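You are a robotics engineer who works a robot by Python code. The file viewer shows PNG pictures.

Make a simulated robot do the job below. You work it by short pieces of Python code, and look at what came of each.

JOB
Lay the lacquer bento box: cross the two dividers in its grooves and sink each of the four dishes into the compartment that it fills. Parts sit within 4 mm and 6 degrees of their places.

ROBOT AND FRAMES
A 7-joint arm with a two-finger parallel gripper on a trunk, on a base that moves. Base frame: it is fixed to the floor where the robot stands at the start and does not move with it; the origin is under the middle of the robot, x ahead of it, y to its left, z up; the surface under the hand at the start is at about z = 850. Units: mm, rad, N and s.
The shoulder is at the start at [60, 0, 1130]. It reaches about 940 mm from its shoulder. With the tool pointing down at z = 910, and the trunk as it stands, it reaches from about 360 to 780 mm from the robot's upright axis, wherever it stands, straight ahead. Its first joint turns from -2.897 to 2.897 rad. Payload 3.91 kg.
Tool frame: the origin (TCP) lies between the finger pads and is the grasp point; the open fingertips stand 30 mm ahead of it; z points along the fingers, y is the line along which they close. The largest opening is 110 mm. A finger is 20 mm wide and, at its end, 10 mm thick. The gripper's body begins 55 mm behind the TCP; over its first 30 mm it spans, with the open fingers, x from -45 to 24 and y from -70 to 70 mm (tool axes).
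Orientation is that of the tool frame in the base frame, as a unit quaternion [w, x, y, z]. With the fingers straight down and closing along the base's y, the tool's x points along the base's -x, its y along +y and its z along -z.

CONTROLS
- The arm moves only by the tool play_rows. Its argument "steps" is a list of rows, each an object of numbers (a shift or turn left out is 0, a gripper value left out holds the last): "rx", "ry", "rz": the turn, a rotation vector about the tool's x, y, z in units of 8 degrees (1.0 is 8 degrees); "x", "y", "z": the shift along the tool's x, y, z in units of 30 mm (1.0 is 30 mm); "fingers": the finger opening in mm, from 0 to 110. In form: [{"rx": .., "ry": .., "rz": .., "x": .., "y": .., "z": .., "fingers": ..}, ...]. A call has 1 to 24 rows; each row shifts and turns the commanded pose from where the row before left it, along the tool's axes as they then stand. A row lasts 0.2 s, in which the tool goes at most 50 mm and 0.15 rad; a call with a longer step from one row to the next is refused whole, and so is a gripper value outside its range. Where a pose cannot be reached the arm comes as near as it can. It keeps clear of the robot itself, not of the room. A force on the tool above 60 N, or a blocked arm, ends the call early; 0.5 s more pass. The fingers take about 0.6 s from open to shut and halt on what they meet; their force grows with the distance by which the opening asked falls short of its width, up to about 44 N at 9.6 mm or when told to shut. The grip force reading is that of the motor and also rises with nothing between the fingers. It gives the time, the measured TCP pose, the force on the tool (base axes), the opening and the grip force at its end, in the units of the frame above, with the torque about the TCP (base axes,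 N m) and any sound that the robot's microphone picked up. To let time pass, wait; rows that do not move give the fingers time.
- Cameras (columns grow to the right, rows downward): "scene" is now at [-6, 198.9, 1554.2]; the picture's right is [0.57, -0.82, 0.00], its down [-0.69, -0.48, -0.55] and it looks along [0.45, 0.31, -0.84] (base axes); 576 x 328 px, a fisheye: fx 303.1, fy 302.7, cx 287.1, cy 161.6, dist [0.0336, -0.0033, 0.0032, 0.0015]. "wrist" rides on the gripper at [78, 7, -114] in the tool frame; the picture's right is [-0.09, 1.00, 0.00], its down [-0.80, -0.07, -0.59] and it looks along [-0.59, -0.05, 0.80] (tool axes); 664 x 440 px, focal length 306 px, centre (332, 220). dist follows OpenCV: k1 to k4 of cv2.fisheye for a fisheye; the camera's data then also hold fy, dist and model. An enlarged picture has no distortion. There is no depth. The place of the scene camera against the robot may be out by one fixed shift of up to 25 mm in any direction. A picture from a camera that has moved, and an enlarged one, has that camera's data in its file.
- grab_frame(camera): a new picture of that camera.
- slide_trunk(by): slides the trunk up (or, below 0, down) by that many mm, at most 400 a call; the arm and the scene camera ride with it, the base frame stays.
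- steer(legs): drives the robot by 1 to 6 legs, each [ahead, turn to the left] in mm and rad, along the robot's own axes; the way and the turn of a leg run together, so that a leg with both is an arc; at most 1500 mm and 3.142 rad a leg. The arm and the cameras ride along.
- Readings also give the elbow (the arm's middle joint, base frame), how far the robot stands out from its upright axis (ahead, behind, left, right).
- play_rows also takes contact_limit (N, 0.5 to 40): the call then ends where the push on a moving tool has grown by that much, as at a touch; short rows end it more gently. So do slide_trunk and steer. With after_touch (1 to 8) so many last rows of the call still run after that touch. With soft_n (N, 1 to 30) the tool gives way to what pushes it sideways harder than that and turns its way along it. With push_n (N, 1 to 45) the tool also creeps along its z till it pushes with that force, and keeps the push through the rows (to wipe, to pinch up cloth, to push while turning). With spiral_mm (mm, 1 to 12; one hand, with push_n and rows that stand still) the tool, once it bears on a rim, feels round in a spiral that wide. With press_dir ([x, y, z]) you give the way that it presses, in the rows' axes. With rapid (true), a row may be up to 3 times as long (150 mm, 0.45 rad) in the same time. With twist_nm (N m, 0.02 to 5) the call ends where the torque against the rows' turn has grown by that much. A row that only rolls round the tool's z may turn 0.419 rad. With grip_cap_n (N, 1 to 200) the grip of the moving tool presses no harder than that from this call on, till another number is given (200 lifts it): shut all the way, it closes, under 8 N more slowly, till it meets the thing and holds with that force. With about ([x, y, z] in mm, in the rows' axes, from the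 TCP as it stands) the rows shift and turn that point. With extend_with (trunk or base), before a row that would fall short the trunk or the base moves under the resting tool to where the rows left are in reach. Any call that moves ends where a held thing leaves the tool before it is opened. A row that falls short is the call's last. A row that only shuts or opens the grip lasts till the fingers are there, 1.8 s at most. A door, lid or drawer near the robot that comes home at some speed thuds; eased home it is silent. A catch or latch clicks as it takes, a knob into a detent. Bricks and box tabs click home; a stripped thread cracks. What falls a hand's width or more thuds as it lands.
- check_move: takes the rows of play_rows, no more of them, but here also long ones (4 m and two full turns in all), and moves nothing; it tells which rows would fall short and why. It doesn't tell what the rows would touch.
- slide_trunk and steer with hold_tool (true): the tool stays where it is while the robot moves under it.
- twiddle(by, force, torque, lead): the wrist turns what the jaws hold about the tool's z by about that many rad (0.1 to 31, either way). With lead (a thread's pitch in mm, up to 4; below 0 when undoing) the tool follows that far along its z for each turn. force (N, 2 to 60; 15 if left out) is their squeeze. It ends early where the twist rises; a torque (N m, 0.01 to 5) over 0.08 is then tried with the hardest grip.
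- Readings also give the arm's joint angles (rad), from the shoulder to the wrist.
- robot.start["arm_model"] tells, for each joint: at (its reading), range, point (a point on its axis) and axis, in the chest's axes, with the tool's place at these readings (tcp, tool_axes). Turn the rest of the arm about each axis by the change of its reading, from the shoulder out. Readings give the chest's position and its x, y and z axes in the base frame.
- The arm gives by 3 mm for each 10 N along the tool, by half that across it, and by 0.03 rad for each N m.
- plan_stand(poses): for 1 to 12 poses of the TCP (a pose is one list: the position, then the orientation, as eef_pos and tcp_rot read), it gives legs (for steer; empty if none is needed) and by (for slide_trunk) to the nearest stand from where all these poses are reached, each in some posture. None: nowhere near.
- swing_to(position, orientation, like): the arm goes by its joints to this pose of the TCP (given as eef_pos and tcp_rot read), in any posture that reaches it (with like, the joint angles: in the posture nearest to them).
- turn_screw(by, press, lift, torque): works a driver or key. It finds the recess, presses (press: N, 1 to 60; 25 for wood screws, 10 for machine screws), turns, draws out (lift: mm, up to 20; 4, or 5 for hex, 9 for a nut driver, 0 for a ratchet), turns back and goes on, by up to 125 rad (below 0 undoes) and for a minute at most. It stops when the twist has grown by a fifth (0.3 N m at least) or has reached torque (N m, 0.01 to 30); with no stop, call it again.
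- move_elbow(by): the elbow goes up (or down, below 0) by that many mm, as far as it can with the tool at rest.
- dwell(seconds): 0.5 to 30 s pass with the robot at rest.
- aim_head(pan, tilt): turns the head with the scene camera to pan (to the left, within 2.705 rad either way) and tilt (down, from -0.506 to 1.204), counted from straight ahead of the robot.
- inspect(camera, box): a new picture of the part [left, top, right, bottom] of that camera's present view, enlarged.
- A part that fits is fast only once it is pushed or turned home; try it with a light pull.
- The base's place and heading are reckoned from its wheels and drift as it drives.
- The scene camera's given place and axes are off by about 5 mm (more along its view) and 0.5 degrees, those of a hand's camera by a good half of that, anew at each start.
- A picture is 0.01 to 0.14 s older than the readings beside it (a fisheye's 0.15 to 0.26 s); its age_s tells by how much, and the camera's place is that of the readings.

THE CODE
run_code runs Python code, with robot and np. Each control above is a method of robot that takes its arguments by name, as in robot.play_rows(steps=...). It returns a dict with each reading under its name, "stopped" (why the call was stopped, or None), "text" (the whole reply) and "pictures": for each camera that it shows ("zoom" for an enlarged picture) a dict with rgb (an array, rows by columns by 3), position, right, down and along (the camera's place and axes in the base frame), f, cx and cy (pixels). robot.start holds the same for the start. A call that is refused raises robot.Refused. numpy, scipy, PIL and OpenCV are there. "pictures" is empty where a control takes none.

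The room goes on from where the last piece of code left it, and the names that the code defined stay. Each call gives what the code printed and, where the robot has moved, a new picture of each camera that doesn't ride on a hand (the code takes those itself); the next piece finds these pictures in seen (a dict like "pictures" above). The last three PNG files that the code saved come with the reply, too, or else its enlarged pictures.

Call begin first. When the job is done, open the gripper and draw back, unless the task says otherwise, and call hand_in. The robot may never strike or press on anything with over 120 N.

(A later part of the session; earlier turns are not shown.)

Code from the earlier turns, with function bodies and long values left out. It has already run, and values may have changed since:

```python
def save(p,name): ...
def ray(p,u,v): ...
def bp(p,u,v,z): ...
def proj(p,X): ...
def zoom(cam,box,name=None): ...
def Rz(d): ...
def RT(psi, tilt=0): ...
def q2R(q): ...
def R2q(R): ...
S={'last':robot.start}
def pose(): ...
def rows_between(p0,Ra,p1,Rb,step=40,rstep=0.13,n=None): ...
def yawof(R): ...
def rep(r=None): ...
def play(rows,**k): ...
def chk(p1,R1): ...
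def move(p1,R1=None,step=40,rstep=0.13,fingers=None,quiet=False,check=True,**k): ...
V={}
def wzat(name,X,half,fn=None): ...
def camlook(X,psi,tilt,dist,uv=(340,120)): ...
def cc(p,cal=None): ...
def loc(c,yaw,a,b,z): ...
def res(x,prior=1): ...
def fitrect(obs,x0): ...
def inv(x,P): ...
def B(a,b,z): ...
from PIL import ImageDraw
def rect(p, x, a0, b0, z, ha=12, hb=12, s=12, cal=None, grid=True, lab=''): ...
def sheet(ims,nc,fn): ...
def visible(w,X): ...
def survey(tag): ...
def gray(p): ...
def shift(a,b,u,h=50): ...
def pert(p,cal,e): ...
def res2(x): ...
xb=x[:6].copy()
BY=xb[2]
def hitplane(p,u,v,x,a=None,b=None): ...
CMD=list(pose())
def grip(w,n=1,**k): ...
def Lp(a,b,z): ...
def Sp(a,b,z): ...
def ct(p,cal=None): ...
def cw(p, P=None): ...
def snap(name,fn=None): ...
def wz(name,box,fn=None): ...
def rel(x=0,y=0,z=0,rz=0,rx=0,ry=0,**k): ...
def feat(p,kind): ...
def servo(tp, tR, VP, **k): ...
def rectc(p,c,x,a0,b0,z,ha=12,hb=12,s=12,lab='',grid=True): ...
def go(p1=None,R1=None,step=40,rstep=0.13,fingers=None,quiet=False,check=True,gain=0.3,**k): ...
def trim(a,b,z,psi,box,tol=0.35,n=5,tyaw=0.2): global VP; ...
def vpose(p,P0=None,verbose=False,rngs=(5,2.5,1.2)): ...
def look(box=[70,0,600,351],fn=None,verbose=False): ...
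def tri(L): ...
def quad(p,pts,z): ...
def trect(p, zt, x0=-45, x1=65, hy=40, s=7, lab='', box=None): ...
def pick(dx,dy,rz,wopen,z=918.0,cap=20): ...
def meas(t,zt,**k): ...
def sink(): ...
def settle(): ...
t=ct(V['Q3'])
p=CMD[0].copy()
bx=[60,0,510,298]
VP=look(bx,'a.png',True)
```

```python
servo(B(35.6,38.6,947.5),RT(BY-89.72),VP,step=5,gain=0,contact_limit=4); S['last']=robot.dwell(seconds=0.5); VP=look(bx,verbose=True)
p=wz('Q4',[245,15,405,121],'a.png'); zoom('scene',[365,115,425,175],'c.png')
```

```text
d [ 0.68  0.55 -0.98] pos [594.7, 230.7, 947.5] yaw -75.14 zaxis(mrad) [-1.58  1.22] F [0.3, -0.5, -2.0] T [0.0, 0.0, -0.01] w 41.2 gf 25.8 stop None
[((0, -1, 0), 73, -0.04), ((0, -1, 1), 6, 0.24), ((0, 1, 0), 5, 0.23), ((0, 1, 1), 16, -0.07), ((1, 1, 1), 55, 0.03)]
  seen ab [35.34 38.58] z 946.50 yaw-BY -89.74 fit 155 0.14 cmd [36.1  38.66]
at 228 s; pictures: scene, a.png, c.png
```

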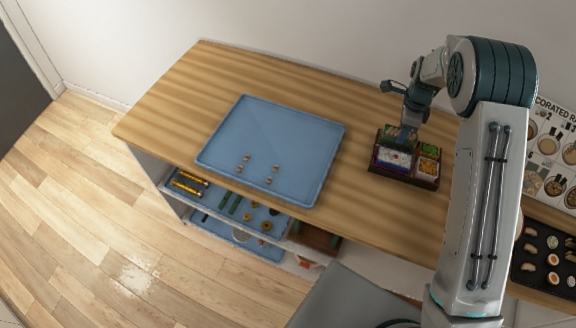

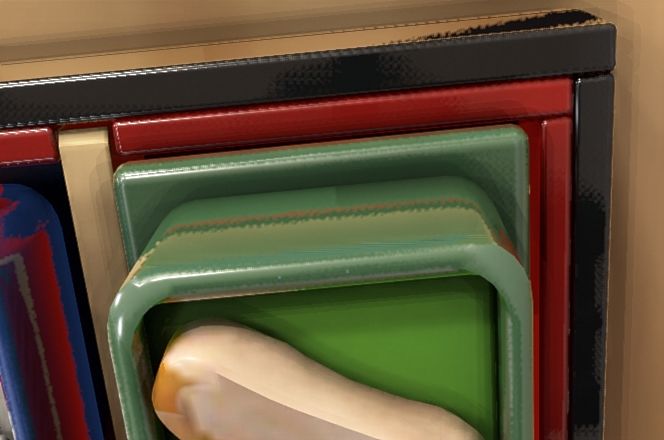

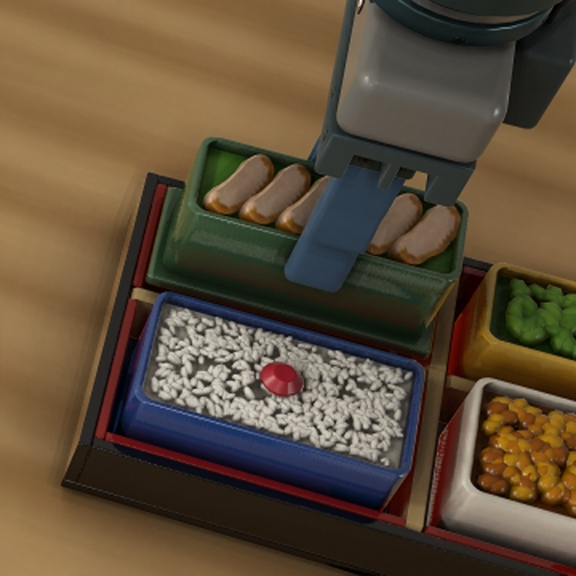

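```python
go(CMD[0]+Rz(BY)@[0.4,-0.35,-1],gain=0)
sink(); VP=look(bx)
wz('Q5',[160,15,500,240],'a.png'); zoom('scene',[360,115,460,200],'c.png')
```

```text
d [-0.19  0.19 -0.28] pos [594.3, 230.1, 947.2] yaw -75.14 zaxis(mrad) [-1.58  1.22] F [0.6, -0.1, -2.2] T [-0.02, -0.02, 0.03] w 41.2 gf 26.4 stop None
d [ 0.21  1.09 -0.48] pos [594.7, 231.0, 939.0] yaw -75.14 zaxis(mrad) [-1.58  1.22] F [-0.5, 0.0, -2.3] T [0.02, 0.0, -0.01] w 41.2 gf 26.2 stop None
d [-0.39  0.69 -1.38] pos [594.1, 230.6, 925.1] yaw -75.14 zaxis(mrad) [-1.58  1.22] F [-0.1, 0.3, -2.3] T [-0.02, 0.01, -0.01] w 41.2 gf 26.4 stop None
d [0.61 0.69 4.82] pos [595.1, 230.6, 919.3] yaw -75.14 zaxis(mrad) [-1.58  1.22] F [-0.6, 0.9, -1.6] T [-0.04, 0.04, 0.0] w 41.2 gf 26.8 stop stopped in row 10: the force on the tool changed by as much as was asked; the commanded pose now lies on the row's line, as far along as the tool got
  seen ab [36.42 38.1 ] z 918.75 yaw-BY -89.69 fit 121 0.14 cmd [36.5  38.31]
at 234 s; pictures: scene, a.png, c.png
```

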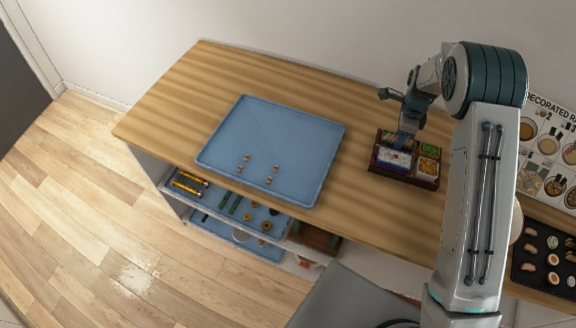

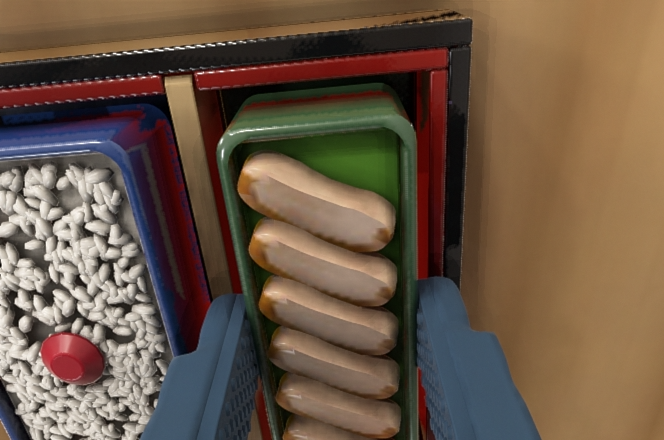

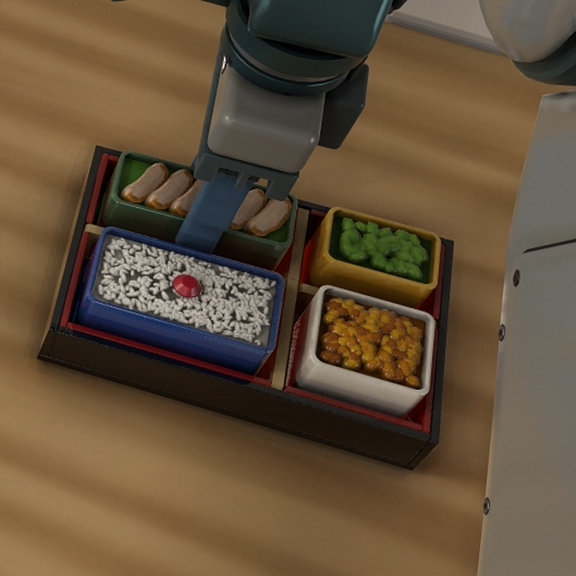

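```python
if settle():
    grip(47.5)
    r=go(CMD[0]+[0,0,25],step=4,contact_limit=4)
    if not r['stopped']:
        p=CMD[0].copy(); p[2]=1000; go(p)
        go(B(0,0,1020),RT(BY,12),fingers=110); S['last']=robot.dwell(seconds=0.5)
        VP=look([170,0,510,226],'a.png',True); V['Z1']=V['_v']; VP1=VP
    zoom('scene',[360,115,460,200],'c.png')
```

```text
mean F [0.19, 0.3, -1.92] z 919.4
mean F [0.06, -0.22, -0.09] z 919.3
pos [594.7, 230.8, 918.0] yaw -75.71 zaxis(mrad) [-4.38  0.88] F [-0.6, -0.1, -0.5] T [0.01, 0.0, 0.02] w 47.0 gf 0.0 stop None
d [0.81 1.39 2.  ] pos [595.3, 231.3, 945.6] yaw -75.71 zaxis(mrad) [-2.8  -0.35] F [-0.6, -0.2, -0.9] T [-0.02, 0.02, -0.01] w 47.0 gf 0.1 stop None
d [0.47 1.27 0.3 ] pos [595.2, 231.6, 1000.3] yaw -75.71 zaxis(mrad) [-4.38  0.88] F [-0.4, 0.6, 0.2] T [0.0, 0.05, 0.0] w 47.0 gf 0.1 stop None
d [ 0.27 -1.59 -3.1 ] pos [569.0, 182.1, 1016.9] yaw 14.89 zaxis(mrad) [-198.17  -50.01] F [-0.2, 0.1, 0.0] T [0.0, -0.05, 0.05] w 109.9 gf 0.1 stop None
[((0, -1, 0), 93, -0.05), ((0, -1, 1), 82, 0.05), ((0, 1, 0), 19, -0.0), ((0, 1, 1), 6, -0.08), ((1, -1, 1), 11, 0.09), ((1, 1, 0), 36, -0.05), ((1, 1, 1), 33, 0.1)]
  seen ab [-0.31 -1.29] z 1017.77 yaw-BY 0.08 fit 280 0.10 cmd [-0.04 -0.48]
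at 242 s; pictures: scene, a.png, c.png
```

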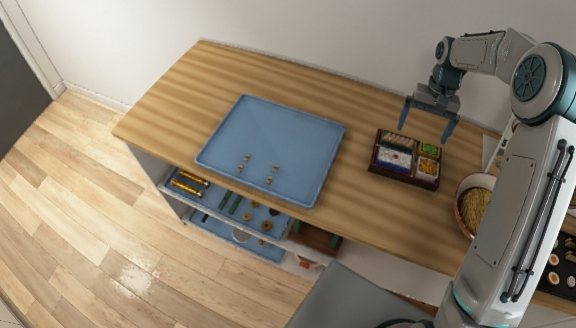

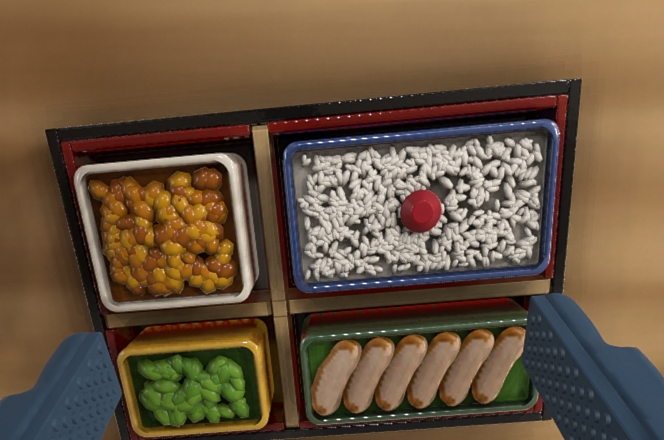

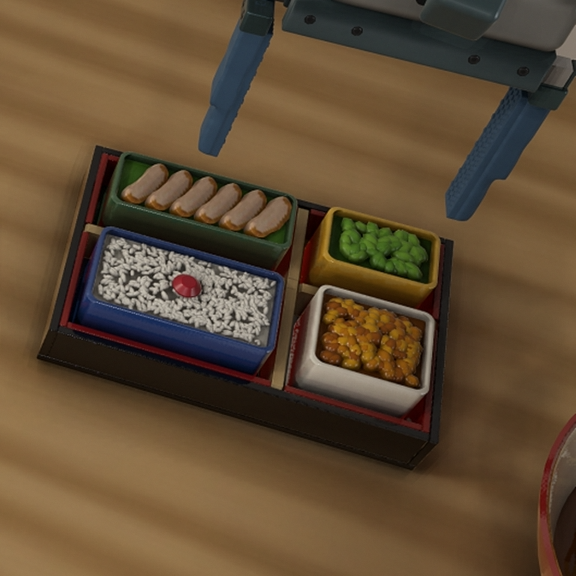

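```python
go(B(45,0,1040),RT(BY,12)); S['last']=robot.dwell(seconds=0.5)
VP2=look([170,0,510,226]); V['Z2']=V['_v']
def overlay(p,P,z=900.5,s=4):
    I=rectc(p,cw(p,P),xb,0,0,z,ha=80,hb=115,s=s,grid=False); d=ImageDraw.Draw(I)
    f=lambda a,b:((115-b)*s,(80-a)*s)
    for a,b,la,lb in [(-28.8,38.8,55.2,101),(35.7,38.8,41.5,101),(-28.8,-58.5,55.2,61.5),(35.7,-58.5,41.5,61.5)]:
        d.rectangle([f(a+la/2,b+lb/2),f(a-la/2,b-lb/2)],outline=(0,255,255))
    return I
sheet([overlay(V['Z1'],VP1),overlay(V['Z2'],VP2)],1,'a.png')
go([430,170,1150],RT(0)); S['last']=robot.dwell(seconds=2)
zoom('scene',[355,115,460,200],'b.png'); print(S['last']['text'])
```

```text
d [-1.5   0.96  0.4 ] pos [610.8, 195.9, 1040.4] yaw 14.69 zaxis(mrad) [-199.73  -53.82] F [1.0, 0.4, -0.1] T [-0.01, -0.02, -0.02] w 109.9 gf 0.0 stop None
  seen ab [43.59 -0.15] z 1039.75 yaw-BY 0.07 fit 166 0.09 cmd [44.64  0.39]
d [ 0.8 -0.1 -0.1] pos [430.8, 169.9, 1149.9] yaw 0.00 zaxis(mrad) [6. 4.] F [0.3, -1.0, 0.3] T [-0.01, 0.02, 0.0] w 109.9 gf 0.1 stop None
clock: 247.4
eef_pos: [431.1, 169.8, 1149.9]
tcp_rot: [0.003, 0.0, 1.0, 0.002]
force: [-0.4, -0.7, -0.2]
mean force: [0.09, -0.28, -0.2]
torque: [-0.03, -0.03, 0.02]
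grip_width: 109.9
finger_force: 0.1
joint angles: [-0.257, 0.14, 0.187, 1.988, -0.028, 1.012, 0.454]
elbow: [144.6, 31.0, 1508.3]
trunk travel left (down, up): [-581.0, 29.0]
robot x, y, heading: [2.2, 0.9, 0.003]
stands out: [486.0, 250.0, 277.0, 258.0]
chest position: [0.2, -0.2, 1136.0]
chest axes: [[1.0, 0.0, 0.0], [0.0, 1.0, -0.0001], [0.0, 0.0001, 1.0]]
head pan, tilt: [0.606, 0.993]
at 247 s; pictures: scene, a.png, b.png
```

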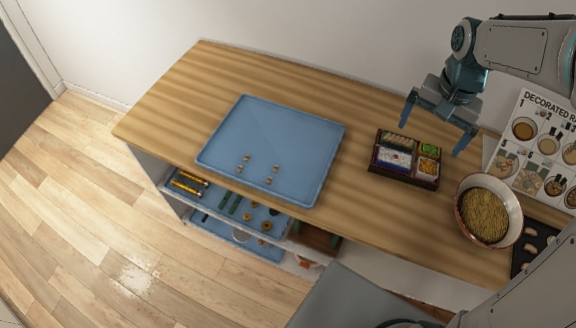

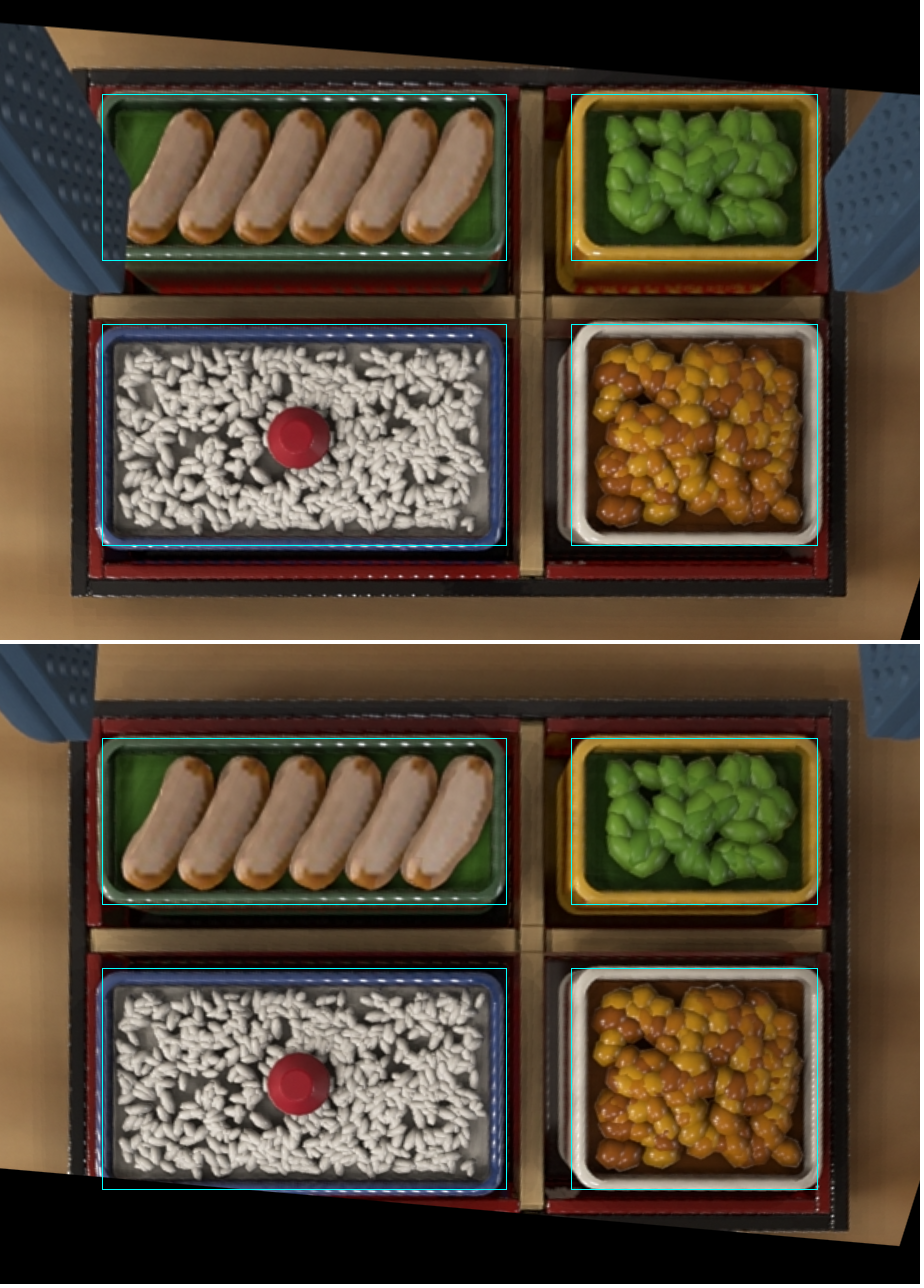

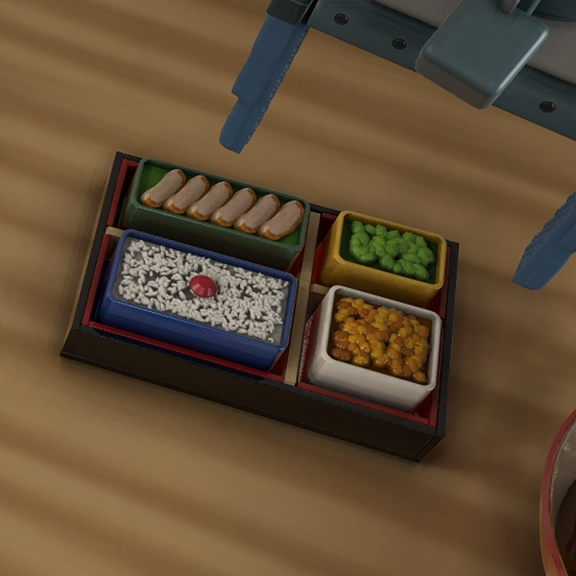

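Request:
hand_in()

```text
Handed in.
```

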